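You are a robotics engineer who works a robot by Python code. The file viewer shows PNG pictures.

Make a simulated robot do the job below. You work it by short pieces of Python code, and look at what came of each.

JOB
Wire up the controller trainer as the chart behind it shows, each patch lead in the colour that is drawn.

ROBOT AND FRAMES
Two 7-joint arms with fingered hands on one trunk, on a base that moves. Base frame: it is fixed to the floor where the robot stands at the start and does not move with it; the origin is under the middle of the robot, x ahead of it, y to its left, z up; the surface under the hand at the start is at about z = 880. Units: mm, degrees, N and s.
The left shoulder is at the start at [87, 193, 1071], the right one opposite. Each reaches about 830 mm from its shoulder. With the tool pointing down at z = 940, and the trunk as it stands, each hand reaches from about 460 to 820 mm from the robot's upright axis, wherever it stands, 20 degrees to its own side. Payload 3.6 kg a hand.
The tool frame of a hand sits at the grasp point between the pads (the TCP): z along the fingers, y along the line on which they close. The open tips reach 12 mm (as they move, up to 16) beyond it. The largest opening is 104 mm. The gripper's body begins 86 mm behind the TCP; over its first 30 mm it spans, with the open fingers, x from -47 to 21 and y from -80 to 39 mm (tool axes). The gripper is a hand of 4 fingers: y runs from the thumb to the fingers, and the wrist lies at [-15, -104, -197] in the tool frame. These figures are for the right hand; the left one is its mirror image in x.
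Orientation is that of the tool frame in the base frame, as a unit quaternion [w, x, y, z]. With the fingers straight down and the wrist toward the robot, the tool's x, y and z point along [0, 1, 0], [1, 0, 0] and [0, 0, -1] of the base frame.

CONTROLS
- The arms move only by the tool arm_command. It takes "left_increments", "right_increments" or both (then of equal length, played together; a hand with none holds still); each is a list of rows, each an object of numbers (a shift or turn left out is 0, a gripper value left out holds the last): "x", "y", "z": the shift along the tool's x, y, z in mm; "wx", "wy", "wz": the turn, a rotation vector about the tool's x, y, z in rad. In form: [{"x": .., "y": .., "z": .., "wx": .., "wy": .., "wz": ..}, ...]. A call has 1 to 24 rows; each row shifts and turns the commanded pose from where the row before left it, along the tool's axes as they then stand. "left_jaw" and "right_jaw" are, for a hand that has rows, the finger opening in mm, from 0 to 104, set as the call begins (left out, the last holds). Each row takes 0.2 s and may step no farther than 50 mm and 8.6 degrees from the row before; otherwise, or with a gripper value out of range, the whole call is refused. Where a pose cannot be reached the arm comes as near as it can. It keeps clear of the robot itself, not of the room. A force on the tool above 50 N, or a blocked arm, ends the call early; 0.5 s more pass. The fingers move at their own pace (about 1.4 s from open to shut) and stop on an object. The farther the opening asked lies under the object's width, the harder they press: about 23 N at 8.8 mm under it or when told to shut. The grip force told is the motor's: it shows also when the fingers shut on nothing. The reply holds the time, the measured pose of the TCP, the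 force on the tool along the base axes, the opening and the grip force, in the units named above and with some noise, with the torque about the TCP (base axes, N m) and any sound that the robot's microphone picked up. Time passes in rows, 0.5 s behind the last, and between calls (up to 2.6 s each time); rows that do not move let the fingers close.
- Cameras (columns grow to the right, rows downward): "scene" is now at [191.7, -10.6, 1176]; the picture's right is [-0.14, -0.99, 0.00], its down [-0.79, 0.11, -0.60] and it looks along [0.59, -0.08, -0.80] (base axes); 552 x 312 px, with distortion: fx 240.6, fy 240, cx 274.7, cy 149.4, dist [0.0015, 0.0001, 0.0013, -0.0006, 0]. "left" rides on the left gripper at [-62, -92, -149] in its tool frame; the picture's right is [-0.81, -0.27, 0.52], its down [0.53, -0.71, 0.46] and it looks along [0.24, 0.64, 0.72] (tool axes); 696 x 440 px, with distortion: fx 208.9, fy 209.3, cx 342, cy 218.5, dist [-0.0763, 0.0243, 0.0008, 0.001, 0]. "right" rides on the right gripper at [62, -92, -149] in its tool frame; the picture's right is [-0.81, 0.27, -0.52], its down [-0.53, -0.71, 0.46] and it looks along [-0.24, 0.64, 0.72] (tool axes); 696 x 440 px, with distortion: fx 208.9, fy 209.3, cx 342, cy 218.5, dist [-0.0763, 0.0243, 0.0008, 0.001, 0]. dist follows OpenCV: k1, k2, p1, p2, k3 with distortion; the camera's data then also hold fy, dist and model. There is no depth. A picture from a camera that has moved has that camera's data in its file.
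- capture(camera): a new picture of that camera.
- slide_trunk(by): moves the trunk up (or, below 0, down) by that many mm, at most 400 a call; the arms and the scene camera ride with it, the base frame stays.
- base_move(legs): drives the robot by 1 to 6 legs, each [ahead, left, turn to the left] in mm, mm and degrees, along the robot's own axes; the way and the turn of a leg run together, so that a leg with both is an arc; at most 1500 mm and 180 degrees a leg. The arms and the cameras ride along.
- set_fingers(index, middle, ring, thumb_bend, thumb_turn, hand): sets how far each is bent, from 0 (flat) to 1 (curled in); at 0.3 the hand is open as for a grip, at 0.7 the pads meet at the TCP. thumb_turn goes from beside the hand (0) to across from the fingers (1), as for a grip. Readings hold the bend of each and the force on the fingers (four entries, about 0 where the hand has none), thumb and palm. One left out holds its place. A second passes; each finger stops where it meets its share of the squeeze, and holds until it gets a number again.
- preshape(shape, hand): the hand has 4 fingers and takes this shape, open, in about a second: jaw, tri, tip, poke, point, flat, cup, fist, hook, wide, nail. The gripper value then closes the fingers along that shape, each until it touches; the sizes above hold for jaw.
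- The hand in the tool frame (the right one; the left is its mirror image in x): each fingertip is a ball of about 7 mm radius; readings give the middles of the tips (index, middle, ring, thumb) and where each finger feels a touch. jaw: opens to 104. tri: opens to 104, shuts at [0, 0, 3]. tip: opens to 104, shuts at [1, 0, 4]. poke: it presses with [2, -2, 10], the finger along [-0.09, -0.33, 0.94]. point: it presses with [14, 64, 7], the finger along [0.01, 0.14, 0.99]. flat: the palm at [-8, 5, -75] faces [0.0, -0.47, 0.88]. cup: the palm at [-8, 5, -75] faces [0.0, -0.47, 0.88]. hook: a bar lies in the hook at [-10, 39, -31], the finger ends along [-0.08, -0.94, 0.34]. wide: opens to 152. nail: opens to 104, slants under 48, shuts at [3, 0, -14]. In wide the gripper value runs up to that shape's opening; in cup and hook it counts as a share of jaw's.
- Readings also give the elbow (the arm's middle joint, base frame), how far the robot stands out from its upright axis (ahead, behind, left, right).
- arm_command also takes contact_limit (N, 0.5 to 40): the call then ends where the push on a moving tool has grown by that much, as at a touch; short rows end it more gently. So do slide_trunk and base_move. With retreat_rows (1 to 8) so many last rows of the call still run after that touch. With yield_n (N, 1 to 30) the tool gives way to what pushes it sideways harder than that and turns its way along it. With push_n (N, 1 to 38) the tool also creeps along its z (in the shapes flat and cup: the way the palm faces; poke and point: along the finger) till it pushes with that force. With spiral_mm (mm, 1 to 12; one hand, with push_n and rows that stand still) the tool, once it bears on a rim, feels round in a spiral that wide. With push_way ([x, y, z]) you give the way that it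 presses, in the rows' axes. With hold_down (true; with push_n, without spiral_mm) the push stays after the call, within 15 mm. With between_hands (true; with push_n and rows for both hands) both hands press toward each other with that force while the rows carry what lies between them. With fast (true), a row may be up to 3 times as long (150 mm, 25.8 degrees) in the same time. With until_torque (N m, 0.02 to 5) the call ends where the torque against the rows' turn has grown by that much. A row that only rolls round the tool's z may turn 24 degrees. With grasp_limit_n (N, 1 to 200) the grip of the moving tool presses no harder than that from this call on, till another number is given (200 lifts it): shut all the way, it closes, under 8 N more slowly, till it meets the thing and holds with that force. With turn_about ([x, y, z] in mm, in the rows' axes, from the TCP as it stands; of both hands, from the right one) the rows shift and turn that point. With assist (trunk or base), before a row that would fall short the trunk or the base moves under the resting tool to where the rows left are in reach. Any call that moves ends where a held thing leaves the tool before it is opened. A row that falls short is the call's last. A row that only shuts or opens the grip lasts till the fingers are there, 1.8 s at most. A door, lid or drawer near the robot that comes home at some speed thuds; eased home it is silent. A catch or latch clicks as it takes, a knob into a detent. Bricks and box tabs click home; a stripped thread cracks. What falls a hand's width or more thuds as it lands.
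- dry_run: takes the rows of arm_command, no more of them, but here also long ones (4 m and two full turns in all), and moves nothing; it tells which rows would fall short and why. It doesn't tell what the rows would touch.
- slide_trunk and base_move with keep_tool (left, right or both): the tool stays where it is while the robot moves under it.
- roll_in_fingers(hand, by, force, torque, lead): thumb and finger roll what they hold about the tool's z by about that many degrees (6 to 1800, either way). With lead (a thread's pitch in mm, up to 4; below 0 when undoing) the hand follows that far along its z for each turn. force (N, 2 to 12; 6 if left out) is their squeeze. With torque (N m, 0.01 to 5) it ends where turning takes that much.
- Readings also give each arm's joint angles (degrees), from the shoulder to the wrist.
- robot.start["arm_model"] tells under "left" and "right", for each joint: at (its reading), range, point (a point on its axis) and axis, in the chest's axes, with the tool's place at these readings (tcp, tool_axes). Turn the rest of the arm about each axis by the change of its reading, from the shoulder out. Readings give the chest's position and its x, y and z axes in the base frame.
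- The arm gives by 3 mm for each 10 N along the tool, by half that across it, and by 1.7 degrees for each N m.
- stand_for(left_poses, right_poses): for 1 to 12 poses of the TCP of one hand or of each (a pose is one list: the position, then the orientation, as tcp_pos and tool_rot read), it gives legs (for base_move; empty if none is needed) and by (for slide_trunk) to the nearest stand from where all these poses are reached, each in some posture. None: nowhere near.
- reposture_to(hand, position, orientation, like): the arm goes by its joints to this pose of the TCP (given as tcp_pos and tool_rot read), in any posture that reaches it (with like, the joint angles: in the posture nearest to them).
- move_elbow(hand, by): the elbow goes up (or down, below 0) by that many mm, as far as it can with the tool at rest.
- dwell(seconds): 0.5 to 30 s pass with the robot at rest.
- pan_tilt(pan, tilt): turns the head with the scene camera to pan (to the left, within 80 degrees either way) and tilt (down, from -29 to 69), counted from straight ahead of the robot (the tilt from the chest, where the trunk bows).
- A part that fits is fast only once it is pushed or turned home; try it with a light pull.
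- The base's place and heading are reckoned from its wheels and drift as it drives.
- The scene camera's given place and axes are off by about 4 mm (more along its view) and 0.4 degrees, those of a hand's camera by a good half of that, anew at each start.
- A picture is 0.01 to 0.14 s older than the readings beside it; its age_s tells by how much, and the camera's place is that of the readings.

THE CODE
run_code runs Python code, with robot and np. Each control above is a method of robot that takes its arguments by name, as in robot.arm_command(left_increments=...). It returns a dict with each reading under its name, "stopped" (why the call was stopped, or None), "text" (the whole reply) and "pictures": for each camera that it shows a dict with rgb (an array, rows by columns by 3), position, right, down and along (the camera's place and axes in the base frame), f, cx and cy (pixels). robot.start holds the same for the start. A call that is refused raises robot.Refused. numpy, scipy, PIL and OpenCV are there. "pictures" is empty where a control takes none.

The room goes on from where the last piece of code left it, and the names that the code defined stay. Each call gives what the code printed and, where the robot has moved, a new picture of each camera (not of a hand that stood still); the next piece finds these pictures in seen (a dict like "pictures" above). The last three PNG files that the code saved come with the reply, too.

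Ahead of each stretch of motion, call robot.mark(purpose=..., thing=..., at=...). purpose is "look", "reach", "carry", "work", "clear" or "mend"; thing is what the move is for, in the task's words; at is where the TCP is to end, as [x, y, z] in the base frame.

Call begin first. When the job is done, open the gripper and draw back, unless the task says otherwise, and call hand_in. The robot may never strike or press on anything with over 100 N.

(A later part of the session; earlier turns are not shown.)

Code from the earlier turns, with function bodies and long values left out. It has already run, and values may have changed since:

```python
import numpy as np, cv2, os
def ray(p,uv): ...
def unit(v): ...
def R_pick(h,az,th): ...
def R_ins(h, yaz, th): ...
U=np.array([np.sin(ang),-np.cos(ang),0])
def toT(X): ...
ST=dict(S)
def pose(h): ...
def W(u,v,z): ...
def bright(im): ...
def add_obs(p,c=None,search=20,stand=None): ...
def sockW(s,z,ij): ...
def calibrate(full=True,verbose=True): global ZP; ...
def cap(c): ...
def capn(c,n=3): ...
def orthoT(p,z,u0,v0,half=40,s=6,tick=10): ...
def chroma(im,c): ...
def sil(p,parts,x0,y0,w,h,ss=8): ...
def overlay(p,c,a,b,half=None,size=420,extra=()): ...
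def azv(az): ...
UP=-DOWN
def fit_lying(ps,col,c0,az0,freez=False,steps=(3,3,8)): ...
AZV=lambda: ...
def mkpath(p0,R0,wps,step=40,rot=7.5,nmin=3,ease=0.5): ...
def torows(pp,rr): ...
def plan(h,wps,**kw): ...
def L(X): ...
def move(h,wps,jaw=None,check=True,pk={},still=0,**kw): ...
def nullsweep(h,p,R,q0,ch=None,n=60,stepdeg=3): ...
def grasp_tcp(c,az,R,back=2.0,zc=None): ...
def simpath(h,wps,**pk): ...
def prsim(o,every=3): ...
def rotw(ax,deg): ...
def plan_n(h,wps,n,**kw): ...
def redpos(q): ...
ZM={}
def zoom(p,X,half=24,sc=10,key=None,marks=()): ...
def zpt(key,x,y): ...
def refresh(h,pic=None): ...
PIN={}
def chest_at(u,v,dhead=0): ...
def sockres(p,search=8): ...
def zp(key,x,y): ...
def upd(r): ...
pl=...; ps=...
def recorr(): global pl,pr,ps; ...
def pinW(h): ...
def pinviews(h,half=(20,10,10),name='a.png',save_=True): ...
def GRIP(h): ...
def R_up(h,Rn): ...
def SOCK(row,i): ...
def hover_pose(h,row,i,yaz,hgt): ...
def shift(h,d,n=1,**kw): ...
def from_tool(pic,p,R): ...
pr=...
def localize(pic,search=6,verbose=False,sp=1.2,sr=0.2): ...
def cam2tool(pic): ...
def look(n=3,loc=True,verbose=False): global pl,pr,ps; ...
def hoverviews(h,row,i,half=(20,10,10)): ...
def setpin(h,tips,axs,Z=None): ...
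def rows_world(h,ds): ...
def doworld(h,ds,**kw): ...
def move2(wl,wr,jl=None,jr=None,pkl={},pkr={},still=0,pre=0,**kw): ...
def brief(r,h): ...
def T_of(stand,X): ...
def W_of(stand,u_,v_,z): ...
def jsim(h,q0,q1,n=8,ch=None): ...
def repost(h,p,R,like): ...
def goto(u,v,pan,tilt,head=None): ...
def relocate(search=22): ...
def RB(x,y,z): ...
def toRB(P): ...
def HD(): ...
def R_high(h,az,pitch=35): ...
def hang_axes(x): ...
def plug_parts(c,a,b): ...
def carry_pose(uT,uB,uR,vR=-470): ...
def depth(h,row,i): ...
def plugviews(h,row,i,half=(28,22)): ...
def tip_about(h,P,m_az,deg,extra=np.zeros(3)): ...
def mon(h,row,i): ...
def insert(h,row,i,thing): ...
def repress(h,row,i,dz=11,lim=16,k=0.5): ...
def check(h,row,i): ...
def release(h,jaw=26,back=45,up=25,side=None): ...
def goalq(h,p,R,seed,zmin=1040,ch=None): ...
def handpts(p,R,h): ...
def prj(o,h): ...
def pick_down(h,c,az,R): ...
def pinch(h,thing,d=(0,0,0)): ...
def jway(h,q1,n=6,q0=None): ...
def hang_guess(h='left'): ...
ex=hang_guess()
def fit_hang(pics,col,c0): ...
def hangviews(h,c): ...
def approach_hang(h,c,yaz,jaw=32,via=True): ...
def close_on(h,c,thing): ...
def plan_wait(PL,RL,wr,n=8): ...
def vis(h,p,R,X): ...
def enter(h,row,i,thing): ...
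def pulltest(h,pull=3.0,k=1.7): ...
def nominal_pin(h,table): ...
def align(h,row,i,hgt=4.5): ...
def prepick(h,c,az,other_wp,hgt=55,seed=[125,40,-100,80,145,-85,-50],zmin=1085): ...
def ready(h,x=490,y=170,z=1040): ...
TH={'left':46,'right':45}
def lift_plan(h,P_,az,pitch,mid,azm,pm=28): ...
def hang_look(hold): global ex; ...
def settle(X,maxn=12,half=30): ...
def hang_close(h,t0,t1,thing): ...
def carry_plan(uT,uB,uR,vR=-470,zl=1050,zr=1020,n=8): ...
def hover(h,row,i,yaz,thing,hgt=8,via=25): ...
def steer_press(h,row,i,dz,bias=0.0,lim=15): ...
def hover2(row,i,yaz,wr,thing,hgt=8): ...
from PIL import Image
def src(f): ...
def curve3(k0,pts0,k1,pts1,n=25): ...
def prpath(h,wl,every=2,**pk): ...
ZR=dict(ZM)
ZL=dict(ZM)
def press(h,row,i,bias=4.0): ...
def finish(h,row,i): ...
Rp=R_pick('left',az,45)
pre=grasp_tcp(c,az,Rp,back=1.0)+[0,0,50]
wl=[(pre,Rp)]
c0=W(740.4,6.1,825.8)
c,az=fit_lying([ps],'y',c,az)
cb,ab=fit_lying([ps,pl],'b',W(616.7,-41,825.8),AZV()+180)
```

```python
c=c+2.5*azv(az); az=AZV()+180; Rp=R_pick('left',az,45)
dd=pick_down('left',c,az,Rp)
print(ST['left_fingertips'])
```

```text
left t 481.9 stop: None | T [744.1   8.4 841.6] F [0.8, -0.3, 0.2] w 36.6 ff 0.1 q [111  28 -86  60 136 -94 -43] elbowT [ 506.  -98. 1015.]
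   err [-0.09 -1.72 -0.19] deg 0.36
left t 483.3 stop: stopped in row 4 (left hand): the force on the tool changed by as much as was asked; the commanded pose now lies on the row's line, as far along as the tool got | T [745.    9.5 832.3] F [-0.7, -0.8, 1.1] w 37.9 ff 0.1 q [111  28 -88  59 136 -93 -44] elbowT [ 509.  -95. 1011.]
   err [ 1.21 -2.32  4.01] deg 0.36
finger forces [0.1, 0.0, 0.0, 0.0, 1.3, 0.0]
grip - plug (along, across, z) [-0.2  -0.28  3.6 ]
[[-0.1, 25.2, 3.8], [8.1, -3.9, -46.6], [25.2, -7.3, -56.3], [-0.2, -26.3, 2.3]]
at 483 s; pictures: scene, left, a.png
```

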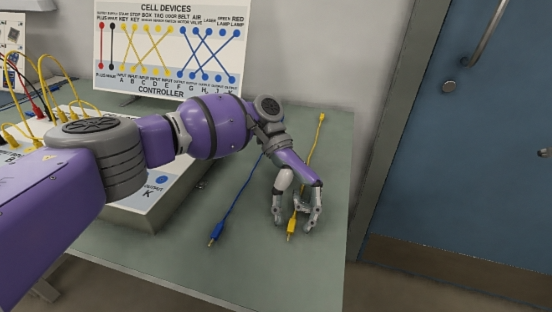

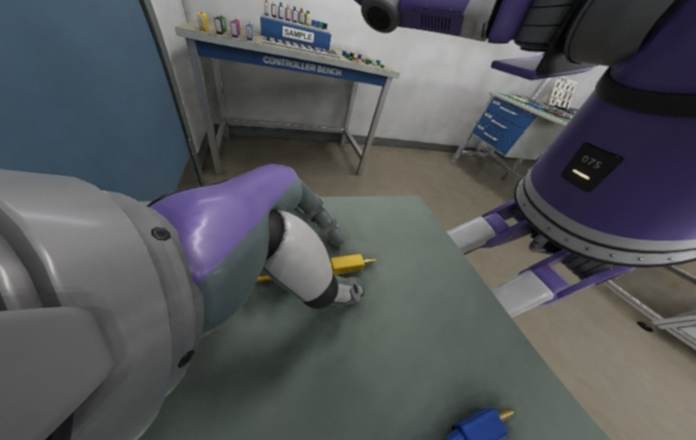

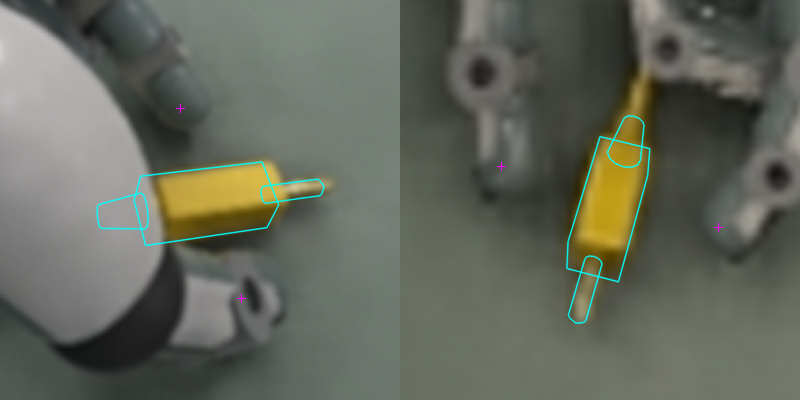

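```python
r=pinch('left','fourth yellow lead: near plug',d=[0,0,-1.0])
TH['left']=45; nominal_pin('left',True); look(); pinviews('left',half=(20,20,20))
p,R=pose('left')
Ph=RB(505,-10,1385); Rh=R_high('left',-130,35); print(toT(Ph))
w=[(p+[0,0,50],R),(W(740,50,1080),R_high('left',-160,18)),(W(760,55,1270),R_high('left',-140,30)),(Ph,Rh)]
prpath('left',w,every=2,step=35)
rows=plan('left',w,step=35); print(len(rows),robot.dry_run(left_increments=rows[:24])['text'][:300])
wr=[(RB(480,-110,990),R_ins('right',HD()+140,46))]
prpath('right',wr)
```

```text
left t 484.8 stop: None | T [743.7  10.9 831.1] F [1.0, -1.3, 5.6] w 3.1 ff 5.5 q [111  28 -88  59 136 -93 -44] elbowT [ 508.  -95. 1010.]
[[-0.4, 12.8, 5.6], [8.1, -3.9, -46.6], [25.2, -7.3, -56.3], [-0.8, -12.2, 3.2]] [5.5, 0.0, 0.0, 0.0, 2.1, 0.0]
[ 837.63   32.42 1385.  ]
[111  28 -88  59 137 -93 -45] e 0 tcp [743.  10. 833.] kn [793.  53. 854.] cam [651.  71. 982.] elb [ 510.  -95. 1011.] wr [639. 160. 962.]
[116  30 -86  63 139 -95 -39] e 0 tcp [743.  10. 884.] kn [793.  53. 905.] cam [ 651.   71. 1033.] elb [ 501.  -94. 1035.] wr [ 638.  160. 1013.]
[120  30 -84  59 145 -98 -29] e 0 tcp [742.  20. 952.] kn [787.  70. 969.] cam [ 640.   86. 1092.] elb [ 499.  -93. 1057.] wr [ 619.  170. 1063.]
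[ 125   28  -82   51  151 -103  -20] e 0 tcp [ 740.   39. 1018.] kn [ 779.   95. 1031.] cam [ 629.  108. 1150.] elb [ 509.  -89. 1081.] wr [ 599.  185. 1111.]
[ 129   27  -81   45  156 -105  -10] e 0 tcp [ 740.   50. 1086.] kn [ 772.  111. 1093.] cam [ 619.  120. 1208.] elb [ 516.  -88. 1106.] wr [ 581.  189. 1161.]
[ 134   28  -79   45  160 -101    1] e 0 tcp [ 744.   55. 1156.] kn [ 768.  119. 1159.] cam [ 610.  116. 1269.] elb [ 509.  -94. 1131.] wr [ 567.  177. 1216.]
[139  29 -75  45 161 -96  13] e 0 tcp [ 753.   56. 1225.] kn [ 768.  123. 1225.] cam [ 608.  107. 1329.] elb [ 506. -101. 1154.] wr [ 559.  158. 1271.]
[144  29 -73  45 161 -90  23] e 0 tcp [ 765.   54. 1288.] kn [ 773.  122. 1285.] cam [ 612.   93. 1385.] elb [ 505. -109. 1178.] wr [ 560.  136. 1322.]
[149  27 -74  47 161 -82  31] e 0 tcp [ 801.   44. 1345.] kn [ 803.  112. 1340.] cam [ 641.   73. 1436.] elb [ 516. -117. 1205.] wr [ 588.  109. 1371.]
[153  24 -74  49 160 -74  37] e 0 tcp [ 838.   32. 1385.] kn [ 836.  101. 1378.] cam [ 675.   54. 1472.] elb [ 528. -123. 1225.] wr [ 621.   84. 1404.]
18 every row is in reach
left fingertips at the last pose, as now bent (base frame): [[692.0, -875.0, 1382.0], [704.0, -822.0, 1383.0], [705.0, -809.0, 1368.0], [671.0, -863.0, 1383.0]]
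[ 110   54  -46   68  118  -94 -115] e 0 tcp [1109.  119.  997.] kn [1074.   79. 1041.] cam [1260.   39. 1072.] elb [1253. -196. 1043.] wr [1257.   70. 1158.]
[ 104   56  -45   83  122  -89 -111] e 0 tcp [1057.   85.  995.] kn [1028.   41. 1039.] cam [1217.   19. 1064.] elb [1262. -211. 1029.] wr [1213.   47. 1152.]
[ 100   57  -44   98  125  -83 -108] e 0 tcp [989.  39. 992.] kn [ 966.  -10. 1035.] cam [1157.   -7. 1055.] elb [1265. -217. 1017.] wr [1152.   17. 1144.]
[  99   55  -44  107  125  -78 -105] e 0 tcp [937.   5. 990.] kn [ 920.  -47. 1032.] cam [1110.  -26. 1049.] elb [1259. -212. 1009.] wr [1105.   -4. 1138.]
at 485 s; pictures: scene, left, a.png
```

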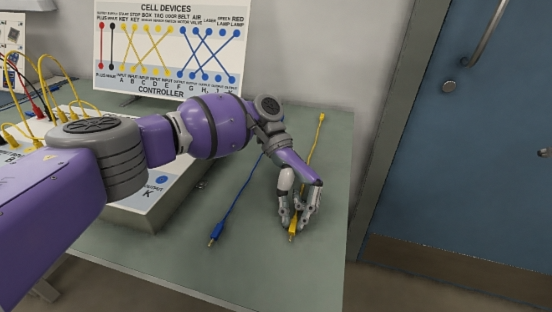

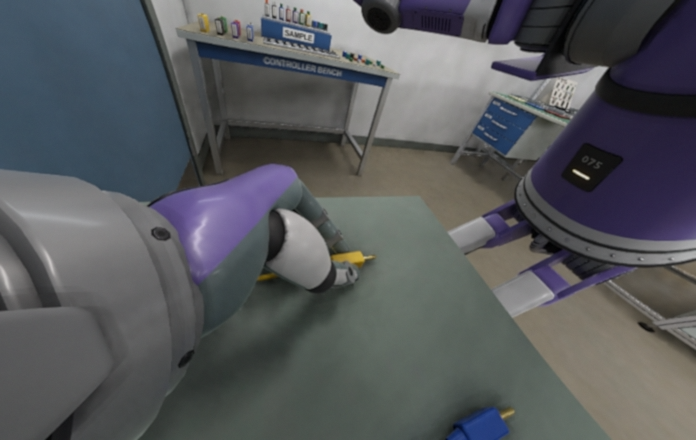

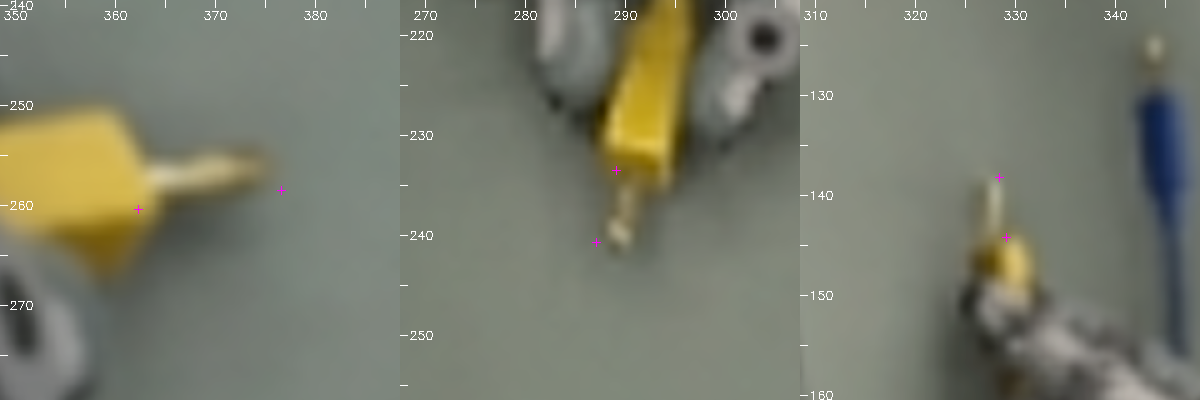

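```python
wr=[(RB(480,-90,985),R_ins('right',HD()+140,46))]
robot.mark(purpose="carry", thing="fourth yellow lead: lift", at=L(Ph))
r=doworld('left',[[0,0,0.6],[0,0,0],[0,0,4],[0,0,10]]); print(ST['left_fingertips'],ST['left_finger forces'])
if ST['left_finger forces'][0]>5:
    r=move2(w,wr,jr=32,pkl=dict(step=30))
    r=upd(robot.pan_tilt(pan=5,tilt=30))
    print(ST['left_fingertips'],ST['left_finger forces'])
    hang_look('left')
```

```text
t 486.1 stop  | moved uvz [-0.27 -1.99 14.4 ] F uvz [-1.14 -0.03  1.1 ] Tq [-0.03, 0.0, 0.0] w 7.2 ff 10.7 10.7
[[-1.0, 11.6, 4.1], [8.3, -3.5, -58.3], [25.5, -5.0, -64.8], [-0.7, -10.3, 3.5]] [10.7, 0.1, 0.1, 0.0, 10.7, 0.1]
left t 490.7 stop: None | T [ 839.1   32.  1383.9] F [0.1, -0.8, 0.4] w 6.0 ff 9.4 q [145  21 -53  50 140 -78  45] elbowT [ 540. -105. 1200.]
   err [-0.08 -1.58 -1.1 ]
right t 490.7 stop: None | T [918.4   6.3 985.8] F [0.2, 1.0, 0.3] w 29.9 ff 0.1 q [  98   53  -44  108  122  -77 -104] elbowT [1250. -205. 1003.]
   err [ 1.2  -1.22  0.8 ]
[[-1.0, 11.6, 4.1], [7.5, -2.0, -58.3], [25.1, -3.9, -65.9], [-0.7, -10.3, 3.5]] [9.6, 0.0, 0.1, 0.0, 9.4, 0.1]
settle [96, 30, 1] 502.2
at 502 s; pictures: scene, right, left, a.png
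```

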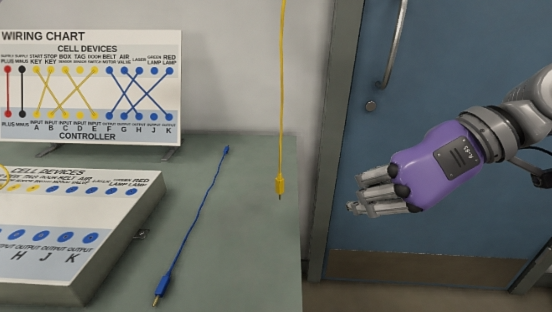

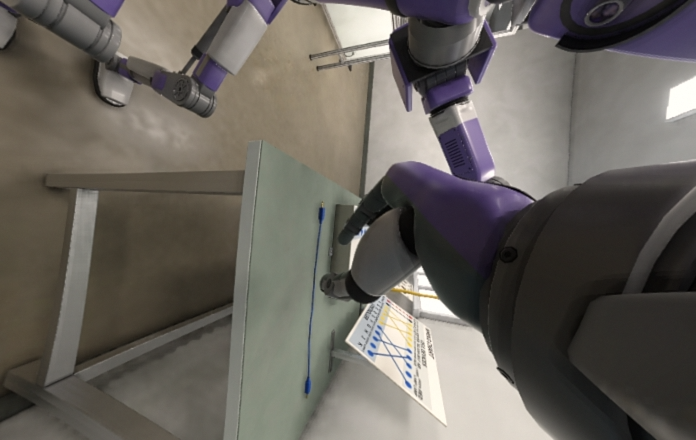

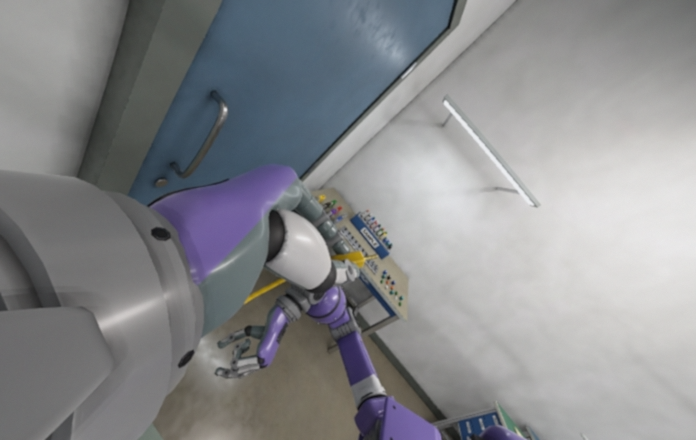

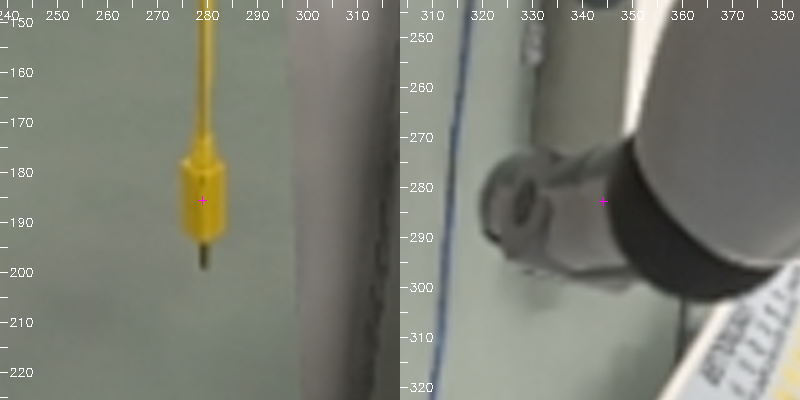

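```python
def hang_from_cord(zs,pic,uv):
    p,u=zs; d=unit(ray(p,[u])[0]); dc=ray(pic,[uv])[0]; n=np.cross(dc,UP); t=((pic['position']-p['position'])@n)/(d@n)
    return p['position']+t*d
m=chroma(pr['rgb'][280:305,405:415],'y'); yy=(m.sum(1)@np.arange(280,305))/m.sum(); print(yy)
tip=hang_from_cord(zpt(0,204,269),pr,(409.5,yy)); c=tip+[0,0,31]; print(toRB(c),toRB(ex))
robot.mark(purpose="reach", thing="fourth yellow lead: hanging plug", at=L(c))
if np.linalg.norm(c-ex)<15: r=approach_hang('right',c,HD()+140)
```

```text
292.0467614328091
[530.98  26.58 959.44] [534.18  27.8  956.16]
right t 503.8 stop: None | T [798.4  56.8 961.1] F [0.2, -0.1, 0.0] w 29.9 ff 0.0 q [104  33 -55  97 110 -70 -99] elbowT [1162. -130.  996.]
   err [-1.62  3.48 -2.28] deg 0.30
settle [7] 505.4
at 505 s; pictures: scene, right, a.png
```

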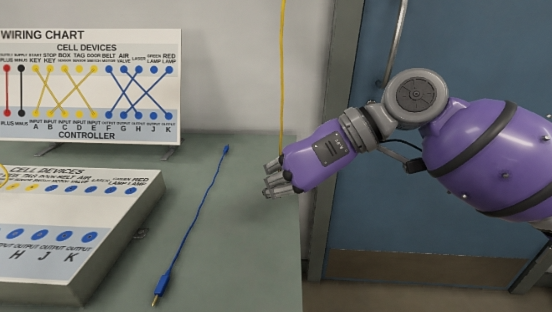

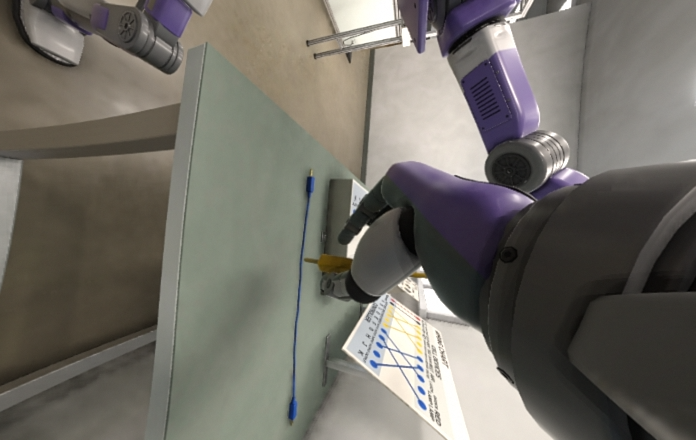

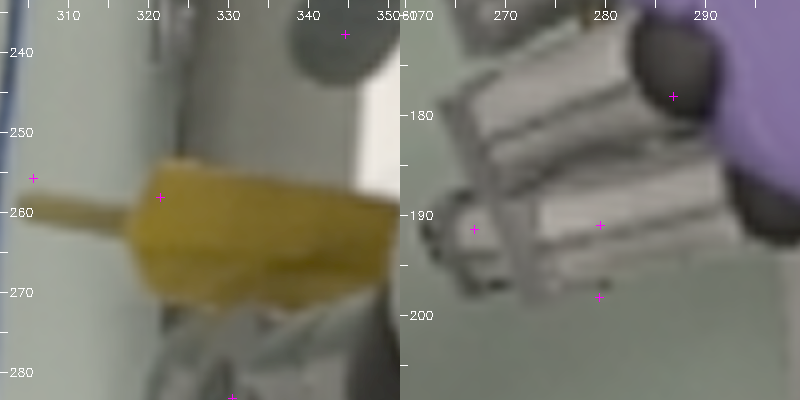

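```python
TH['right']=46
hang_close('right',(14,203),(604,291),'fourth yellow lead: hanging plug')
print(ST['right_finger forces'])
```

```text
[array([0.1, 0.1]), array([0. , 0.1])] plug - grip (e,y,z) [-0.48 -5.45 -0.64]
right t 507.0 stop: None | T [803.1  59.6 962.7] F [-0.1, 0.3, 0.4] w 3.0 ff 22.1 q [ 104   33  -55   96  111  -71 -100] elbowT [1165. -132.  996.]
[[1.0, 7.3, 4.6], [-7.4, -4.0, -52.5], [-26.0, -6.8, -60.8], [-1.2, -13.2, 3.3]]
[22.1, 0.1, 0.0, 0.0, 22.1, 0.0]
at 507 s; pictures: scene, right, a.png
```

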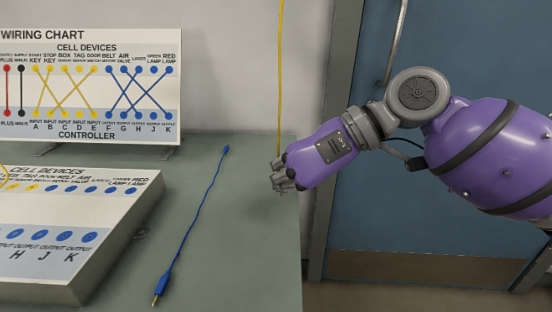

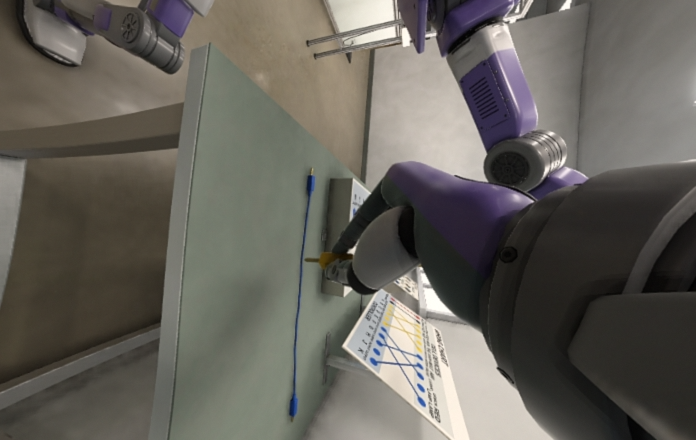

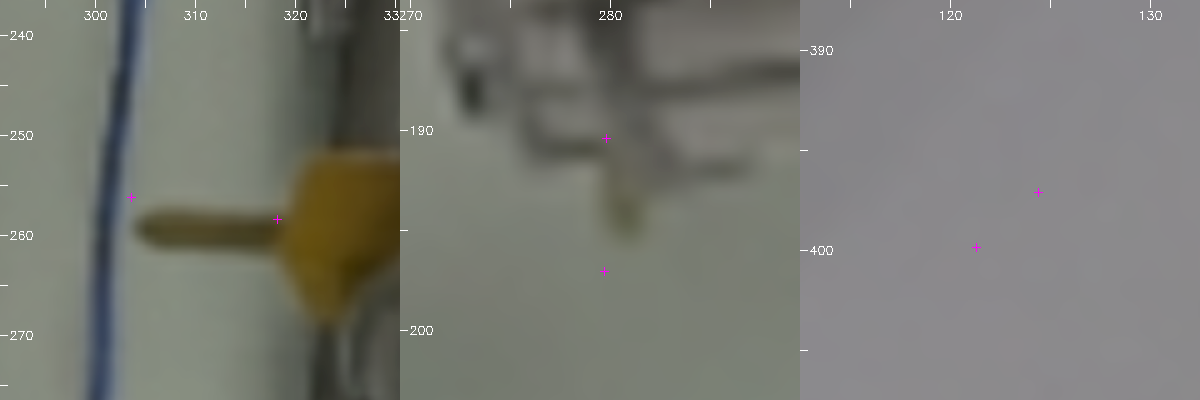

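```python
setpin('right',[(134,229),(626,243),None],[(280,235),None,None])
wl,wr=carry_plan(264,132,62)
prpath('left',wl,every=3)
```

```text
right tip T [803.72  66.   928.84] [array([-0., -0.]), array([-0. , -0.2])] axis uv [3.1 5.2] plane res [-0.0] tool (array([22.31, -5.99, 26.14]), array([ 0.7, -0.1,  0.7])) dir from grip [ 0.71 -0.1   0.7 ]
L [ 505.  -10. 1384.] R [532.  25. 962.] d 424 qR [ 104.   33.  -55.   96.  111.  -71. -100.] qL [146.  21. -53.  49. 140. -78.  45.]
L [ 498.  -27. 1336.] R [545.  -5. 962.] d 377 qR [ 107.   37.  -58.   94.  114.  -71. -102.] qL [143.  23. -54.  60. 134. -76.  35.]
L [ 491.  -38. 1287.] R [557. -37. 965.] d 328 qR [ 110.   40.  -61.   92.  117.  -72. -104.] qL [141.  25. -56.  70. 128. -73.  24.]
L [ 483.  -46. 1238.] R [568. -70. 970.] d 281 qR [ 113.   44.  -63.   90.  120.  -73. -107.] qL [138.  28. -57.  80. 123. -70.  14.]
L [ 474.  -50. 1191.] R [ 577. -104.  977.] d 243 qR [ 116.   48.  -66.   88.  123.  -73. -109.] qL [136.  30. -58.  90. 117. -67.   3.]
L [ 463.  -52. 1148.] R [ 584. -139.  986.] d 220 qR [ 119.   51.  -69.   86.  127.  -74. -111.] qL [133.  32. -60. 101. 111. -64.  -8.]
L [ 447.  -53. 1110.] R [ 588. -175.  996.] d 218 qR [ 122.   55.  -72.   83.  130.  -75. -113.] qL [131.  35. -61. 111. 105. -62. -18.]
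L [ 426.  -54. 1078.] R [ 590. -211. 1008.] d 237 qR [ 125.   59.  -75.   81.  133.  -75. -116.] qL [128.  37. -62. 121.  99. -59. -29.]
L [ 398.  -55. 1050.] R [ 590. -247. 1020.] d 273 qR [ 128.   62.  -78.   79.  136.  -76. -118.] qL [126.  39. -63. 131.  93. -56. -39.]
[144  22 -54  56 136 -77  38] e 0 tcp [ 849.   27. 1352.] kn [ 847.   96. 1358.] cam [ 693.   32. 1452.] elb [ 534. -103. 1191.] wr [ 635.   75. 1395.]
[141  25 -55  70 128 -73  24] e 0 tcp [ 866.   18. 1287.] kn [ 869.   80. 1317.] cam [ 723.  -11. 1402.] elb [ 518. -101. 1172.] wr [ 662.   51. 1373.]
[137  28 -56  83 121 -70  11] e 0 tcp [ 874.    8. 1225.] kn [ 888.   54. 1273.] cam [ 741.  -49. 1341.] elb [ 505. -101. 1154.] wr [ 685.   24. 1343.]
[134  31 -57  96 113 -67  -2] e 0 tcp [ 878.   -5. 1168.] kn [ 903.   20. 1227.] cam [ 748.  -83. 1275.] elb [ 492. -102. 1135.] wr [ 704.   -9. 1309.]
[130  33 -59 109 105 -64 -15] e 0 tcp [ 879.  -22. 1119.] kn [ 912.  -23. 1179.] cam [ 744. -110. 1211.] elb [ 479. -105. 1116.] wr [ 716.  -46. 1271.]
[126  36 -60 121  98 -61 -28] e 0 tcp [ 879.  -47. 1078.] kn [ 914.  -74. 1131.] cam [ 733. -133. 1153.] elb [ 467. -109. 1099.] wr [ 723.  -88. 1232.]
[123  38 -61 132  92 -59 -39] e 0 tcp [ 880.  -76. 1050.] kn [ 910. -121. 1092.] cam [ 721. -149. 1111.] elb [ 456. -114. 1084.] wr [ 722. -126. 1200.]
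at 507 s; pictures: none, as the robot has not moved
```

```python
robot.mark(purpose="carry", thing="fourth yellow lead to DOOR SWITCH and INPUT B", at=L(W(309,120,1020)))
r=move2(wl,wr,pkl=dict(step=40,rot=8))
if r is not None and not r['stopped']:
    goto(72,-474,-14,40)
```

```text
left t 511.5 stop: None | T [ 883.3  -73.6 1052.3] F [-0.7, 0.1, 0.3] w 6.5 ff 10.2 q [124  38 -61 131  92 -58 -39] elbowT [ 461. -113. 1086.]
   err [ 2.79 -2.88  2.32]
right t 511.5 stop: None | T [1079.4  111.5 1021.5] F [-0.1, -0.3, -0.5] w 3.0 ff 22.3 q [ 107   56  -44   78  119  -87 -110] elbowT [1260. -208. 1040.]
   err [ 0.71 -2.61  1.52]
leg [-11.3 742.7   1.5] stopped None now [  68.32 -471.42] 14.9 t 518.5
at 520 s; pictures: scene, right, left
```

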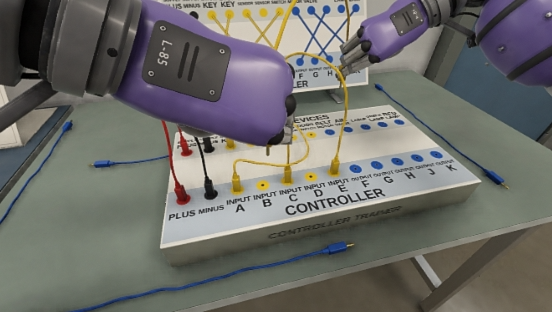

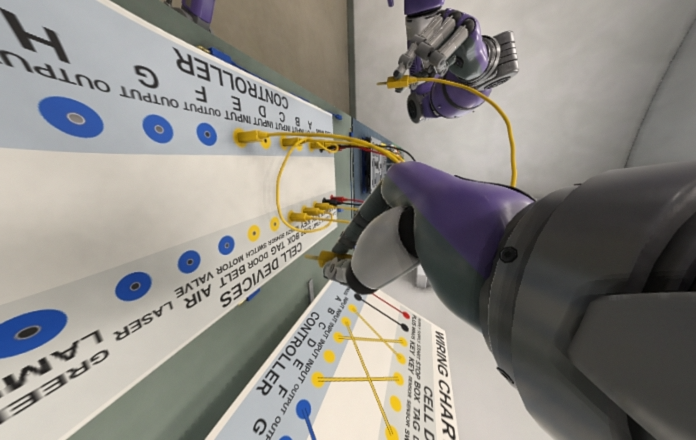

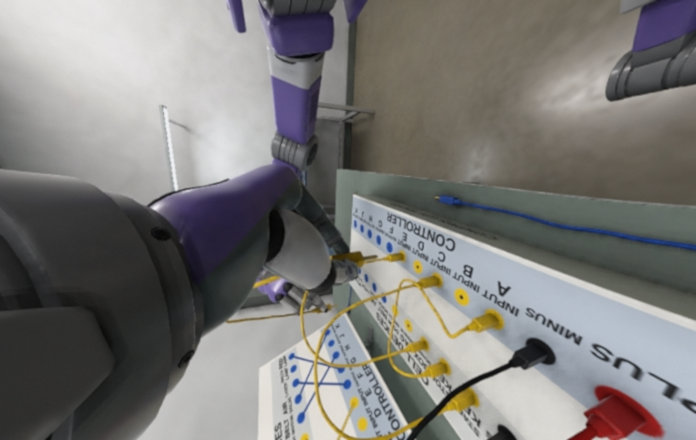

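```python
def bothpins():
    global ZR,ZL
    pinviews('right',half=(20,10,20)); a1=np.array(Image.open('a.png')); ZR=dict(ZM)
    pinviews('left',half=(20,10,20)); a2=np.array(Image.open('a.png')); ZL=dict(ZM)
    Image.fromarray(np.vstack([a1,a2])).save('a.png')
relocate(search=30); bothpins()
```

```text
sockets seen [14, 10, 8] O [461.96 -54.17 880.88] ang 14.07 robot T [  63.5  -480.11] heading rel 0.8 L [ 124.91  -78.66 1052.94] R [ 310.45  114.08 1022.03]
at 520 s; pictures: a.png
```

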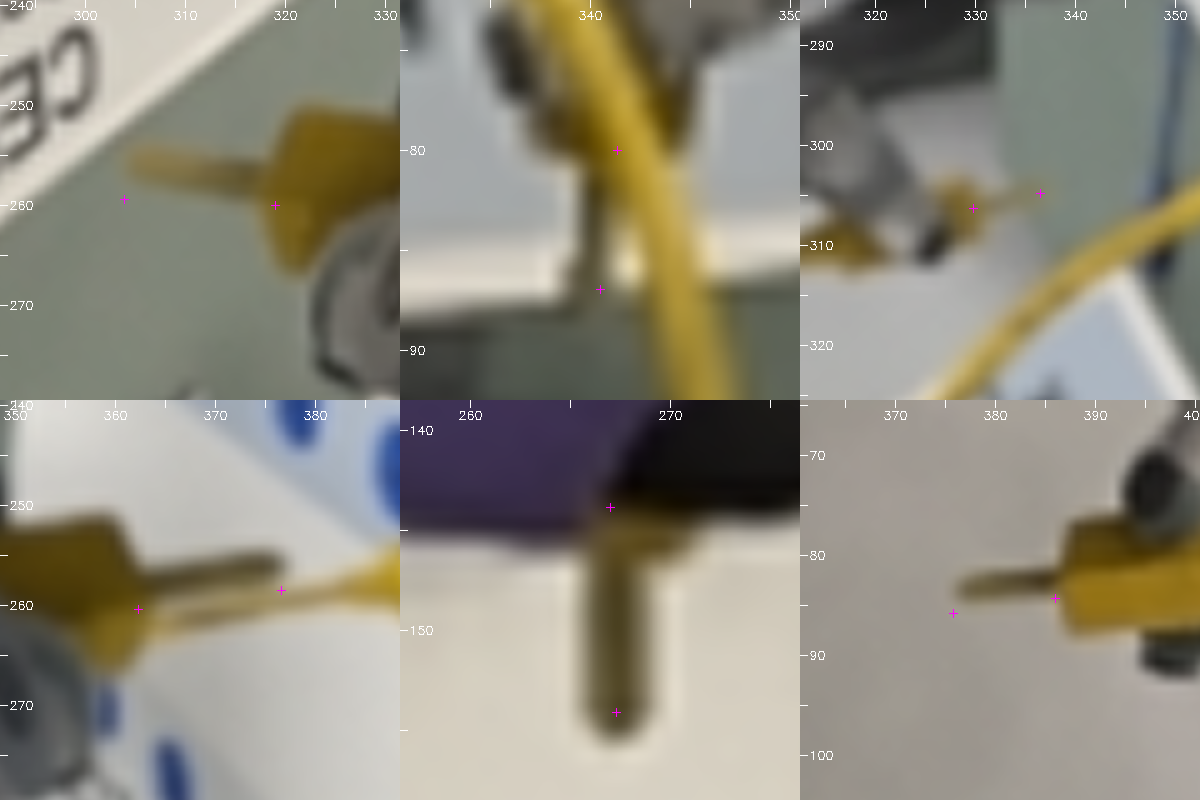

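```python
setpin('left',[(287,163),(616,345),(954,190)],[(145,180),(617,170),(1055,179)],Z=ZL)
setpin('right',[(124,158),(582,300),None],[(260,182),(595,170),None],Z=ZR)
hp,hR=hover_pose('right',1,6,120,8); prpath('right',[(hp+[0,0,25]+6*U,hR),(hp,hR)],step=22)
r=hover('right',1,6,120,'yellow plug to DOOR SWITCH')
```

```text
left tip T [ 126.97  -77.9  1016.52] [array([-0., -0.]), array([-0. ,  0.2]), array([0. , 0.2])] axis uv [-1.5 -0.9] plane res [0.6, 0.1, 1.7] tool (array([-24.61,   1.31,  26.91]), array([-0.73, -0.02,  0.69])) dir from grip [-0.71  0.02  0.71]
right tip T [311.98 116.72 986.77] [array([0.1, 0. ]), array([0.3, 0.7])] axis uv [ 2.3 -3.1] plane res [0.1, -1.0] tool (array([23.85, -2.44, 26.04]), array([0.75, 0.  , 0.66])) dir from grip [0.71 0.   0.7 ]
[ 107   56  -44   79  119  -87 -110] e 0 tcp [ 310.  114. 1022.] kn [ 278.   70. 1064.] cam [ 466.   33. 1084.] elb [ 506. -197. 1040.] wr [ 465.   57. 1173.]
[ 102   57  -44   84  119  -80 -111] e 0 tcp [291. 115. 995.] kn [ 259.   70. 1036.] cam [ 446.   32. 1053.] elb [ 509. -204. 1025.] wr [ 447.   54. 1142.]
[  96   57  -44   88  118  -73 -113] e 0 tcp [272. 115. 956.] kn [241.  70. 997.] cam [ 428.   30. 1008.] elb [ 511. -214. 1005.] wr [ 431.   49. 1098.]
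[  92   57  -44   90  117  -69 -115] e 0 tcp [264. 115. 924.] kn [232.  70. 965.] cam [420.  29. 976.] elb [ 511. -218.  992.] wr [ 423.   48. 1066.]
right t 521.6 stop: None | T [266.  114.5 921.5] F [0.0, -0.4, 0.0] w 2.7 ff 23.0 q [  92   57  -44   89  117  -69 -116] elbowT [ 510. -218.  990.]
   err [-0.4  -2.45 -2.49] deg 0.41
pin tip - socket (u,v,z) [1.19 0.11 6.79] axis [ 0.1 -0.1]
at 522 s; pictures: scene, right, a.png
```

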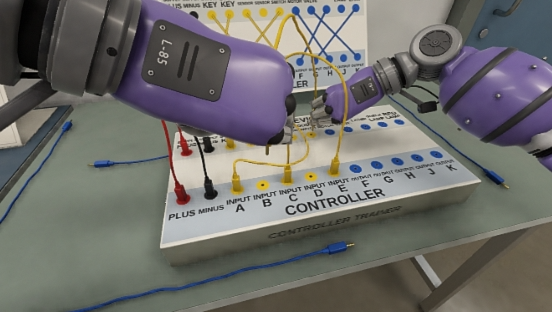

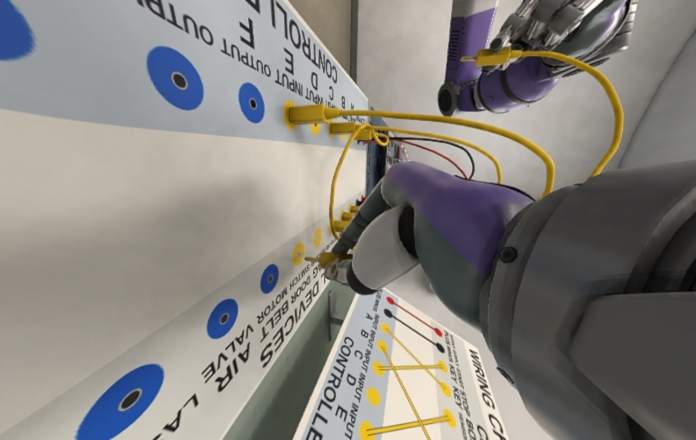

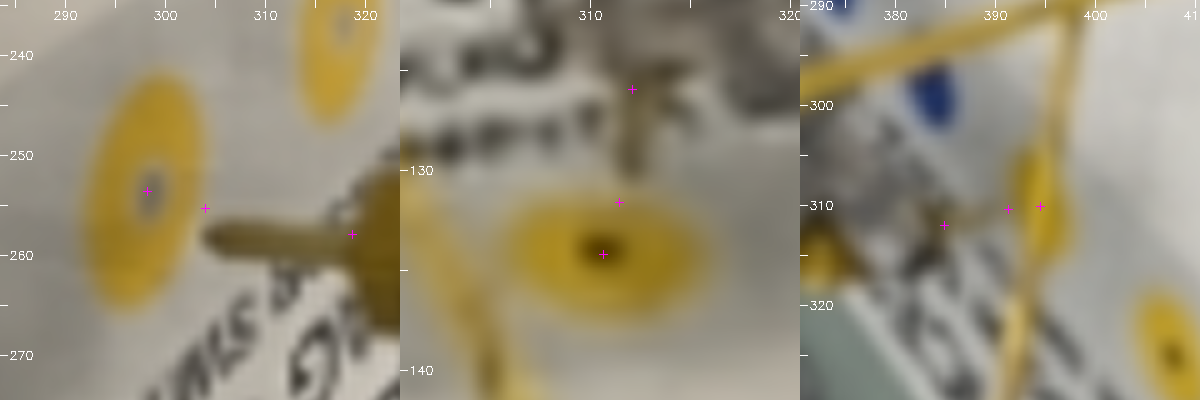

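```python
setpin('right',[(203,236),(631,189),None],[(345,250),(633,90),None])
```

```text
right tip T [267.07 121.9  888.36] [array([-0., -0.]), array([-0. , -0.2])] axis uv [4.2 2.3] plane res [0.1, -1.6] tool (array([22.93, -4.95, 26.06]), array([ 0.75, -0.08,  0.66])) dir from grip [ 0.72 -0.07  0.69]
at 522 s; pictures: none, as the robot has not moved
```

```python
p,R=pose('right'); R1=R_up('right',R); s=SOCK(1,6)
robot.mark(purpose="carry", thing="yellow plug to DOOR SWITCH", at=L(s+[0,0,4.5]-R1@PIN['right'][0]))
align('right',1,6)
```

```text
right t 522.6 stop: None | T [265.  115.4 920.2] F [-0.1, 0.0, 0.0] w 2.7 ff 23.0 q [  90   56  -43   87  121  -70 -117] elbowT [ 509. -220.  986.]
   err [ 0.37 -0.58  0.1 ] deg 0.30
pin tip - socket (u,v,z) [-0.36  0.08  5.15] axis [-0.1 -0.1]
at 523 s; pictures: scene, right, a.png
```

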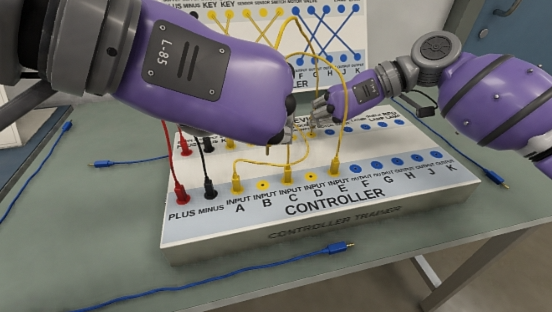

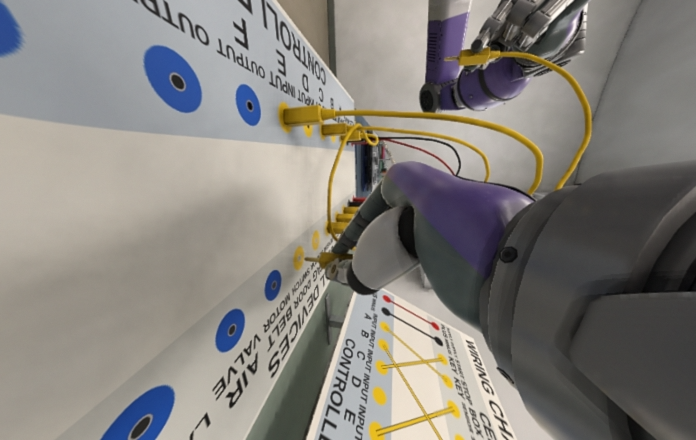

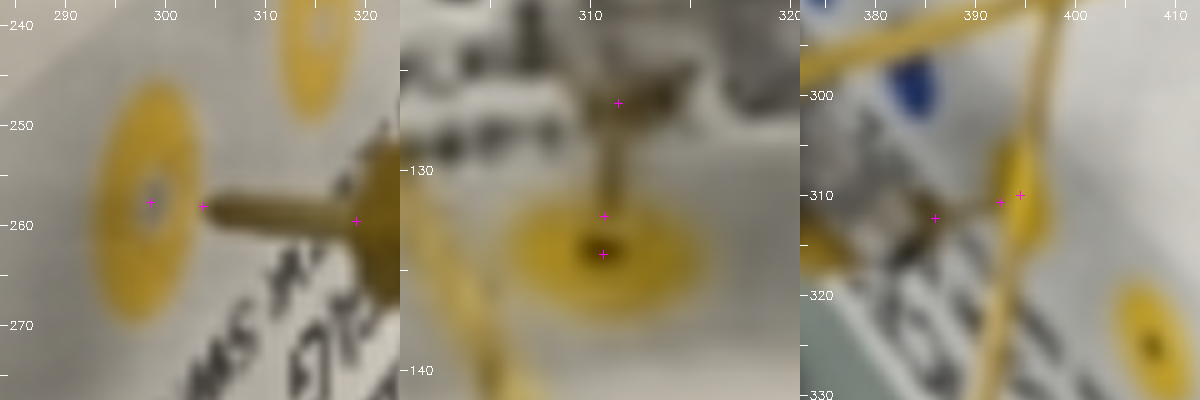

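```python
setpin('right',[(203,208),(609,217),None],[(345,222),(617,120),None])
insert('right',1,6,'yellow plug into DOOR SWITCH')
```

```text
right tip T [264.11 120.04 886.24] [array([-0., -0.]), array([-0. , -0.2])] axis uv [ 0.3 -0.2] plane res [0.1, -1.4] tool (array([22.93, -5.31, 25.7 ]), array([ 0.75, -0.09,  0.65])) dir from grip [ 0.72 -0.08  0.69]
correct -0.10632607896385946 -0.04179157109052902 -5.357912925502546 tilt [ 0.26 -0.2 ]
t 524.4 stop  | moved uvz [ -1.31   0.12 -11.  ] F uvz [-1.41 -0.68  2.5 ] Tq [0.02, 0.0, 0.02] w 2.7 ff 23.6 23.0
pin tip - socket (u,v,z) [-0.81  0.59 -5.43] axis [ 0.3 -0.2]
   F(e,y,z) [0.2 1.6 2.5] M(e,y) [-0.03 -0.  ] idx [1.3 7.5 5.2] thumb [ -1.7 -13.4   1.5] grip [ 0.3 -0.5 26.8]
t 526.5 stop  | moved uvz [  1.07   0.56 -12.2 ] F uvz [-2.52 -1.43 10.3 ] Tq [0.09, 0.02, 0.0] w 2.6 ff 24.7 21.7
EXTRA ['heard: snap']
   F(e,y,z) [ 0.2  2.9 10.3] M(e,y) [ 0.03 -0.01] idx [1.5 7.8 4.5] thumb [ -1.  -11.7   2. ] grip [ 0.9 -1.5 14.7]
t 527.5 stop  | moved uvz [-0.95 -0.48  1.7 ] F uvz [-5.75 -3.61  1.4 ] Tq [0.04, 0.04, 0.02] w 2.0 ff 25.4 20.3
t 528.5 stop  | moved uvz [0.32 0.44 0.5 ] F uvz [-1.21 -1.14 -4.7 ] Tq [-0.01, -0.02, 0.01] w 2.0 ff 22.3 21.0
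depth 14.812862910420677
HOLDS
at 529 s; pictures: scene, right, a.png
```

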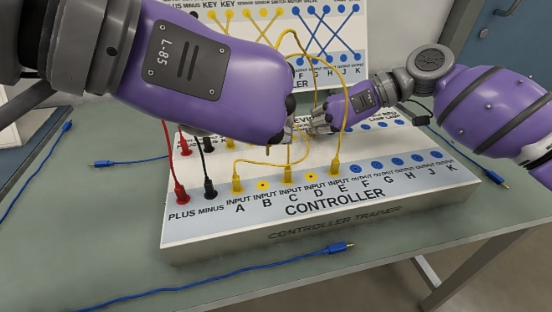

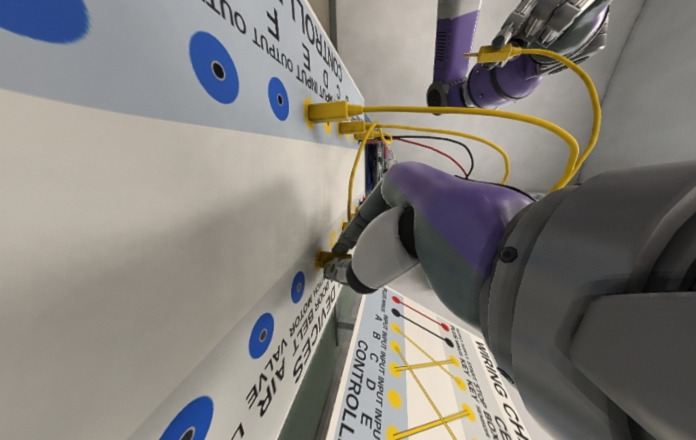

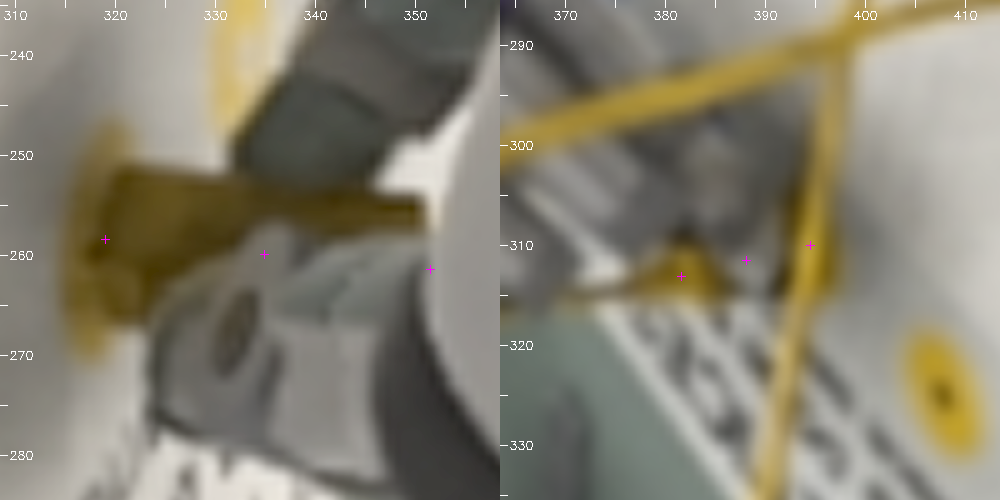

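```python
p,R=pose('right'); e=unit(np.r_[R[:2,2],0])
robot.mark(purpose="clear", thing="yellow plug in DOOR SWITCH", at=L(p-30*e+[0,0,30]+25*U))
release('right',back=30,up=30,side=25*U)
look(); s=SOCK(0,3)
Image.fromarray(np.hstack([zoom(q,s+[0,0,30],half=hf,sc=600//(2*hf),key=k,marks=[s,s+[0,0,45]]) for k,(q,hf) in enumerate(((ps,50),(pl,75),(pr,50)))])).save('a.png')
```

```text
right t 530.5 stop: None | T [306.1  91.4 929.6] F [0.2, 0.5, 0.0] w 25.4 ff 0.0 q [  87   63  -40   88  126  -72 -120] elbowT [ 526. -246.  997.]
at 530 s; pictures: scene, right, a.png
```

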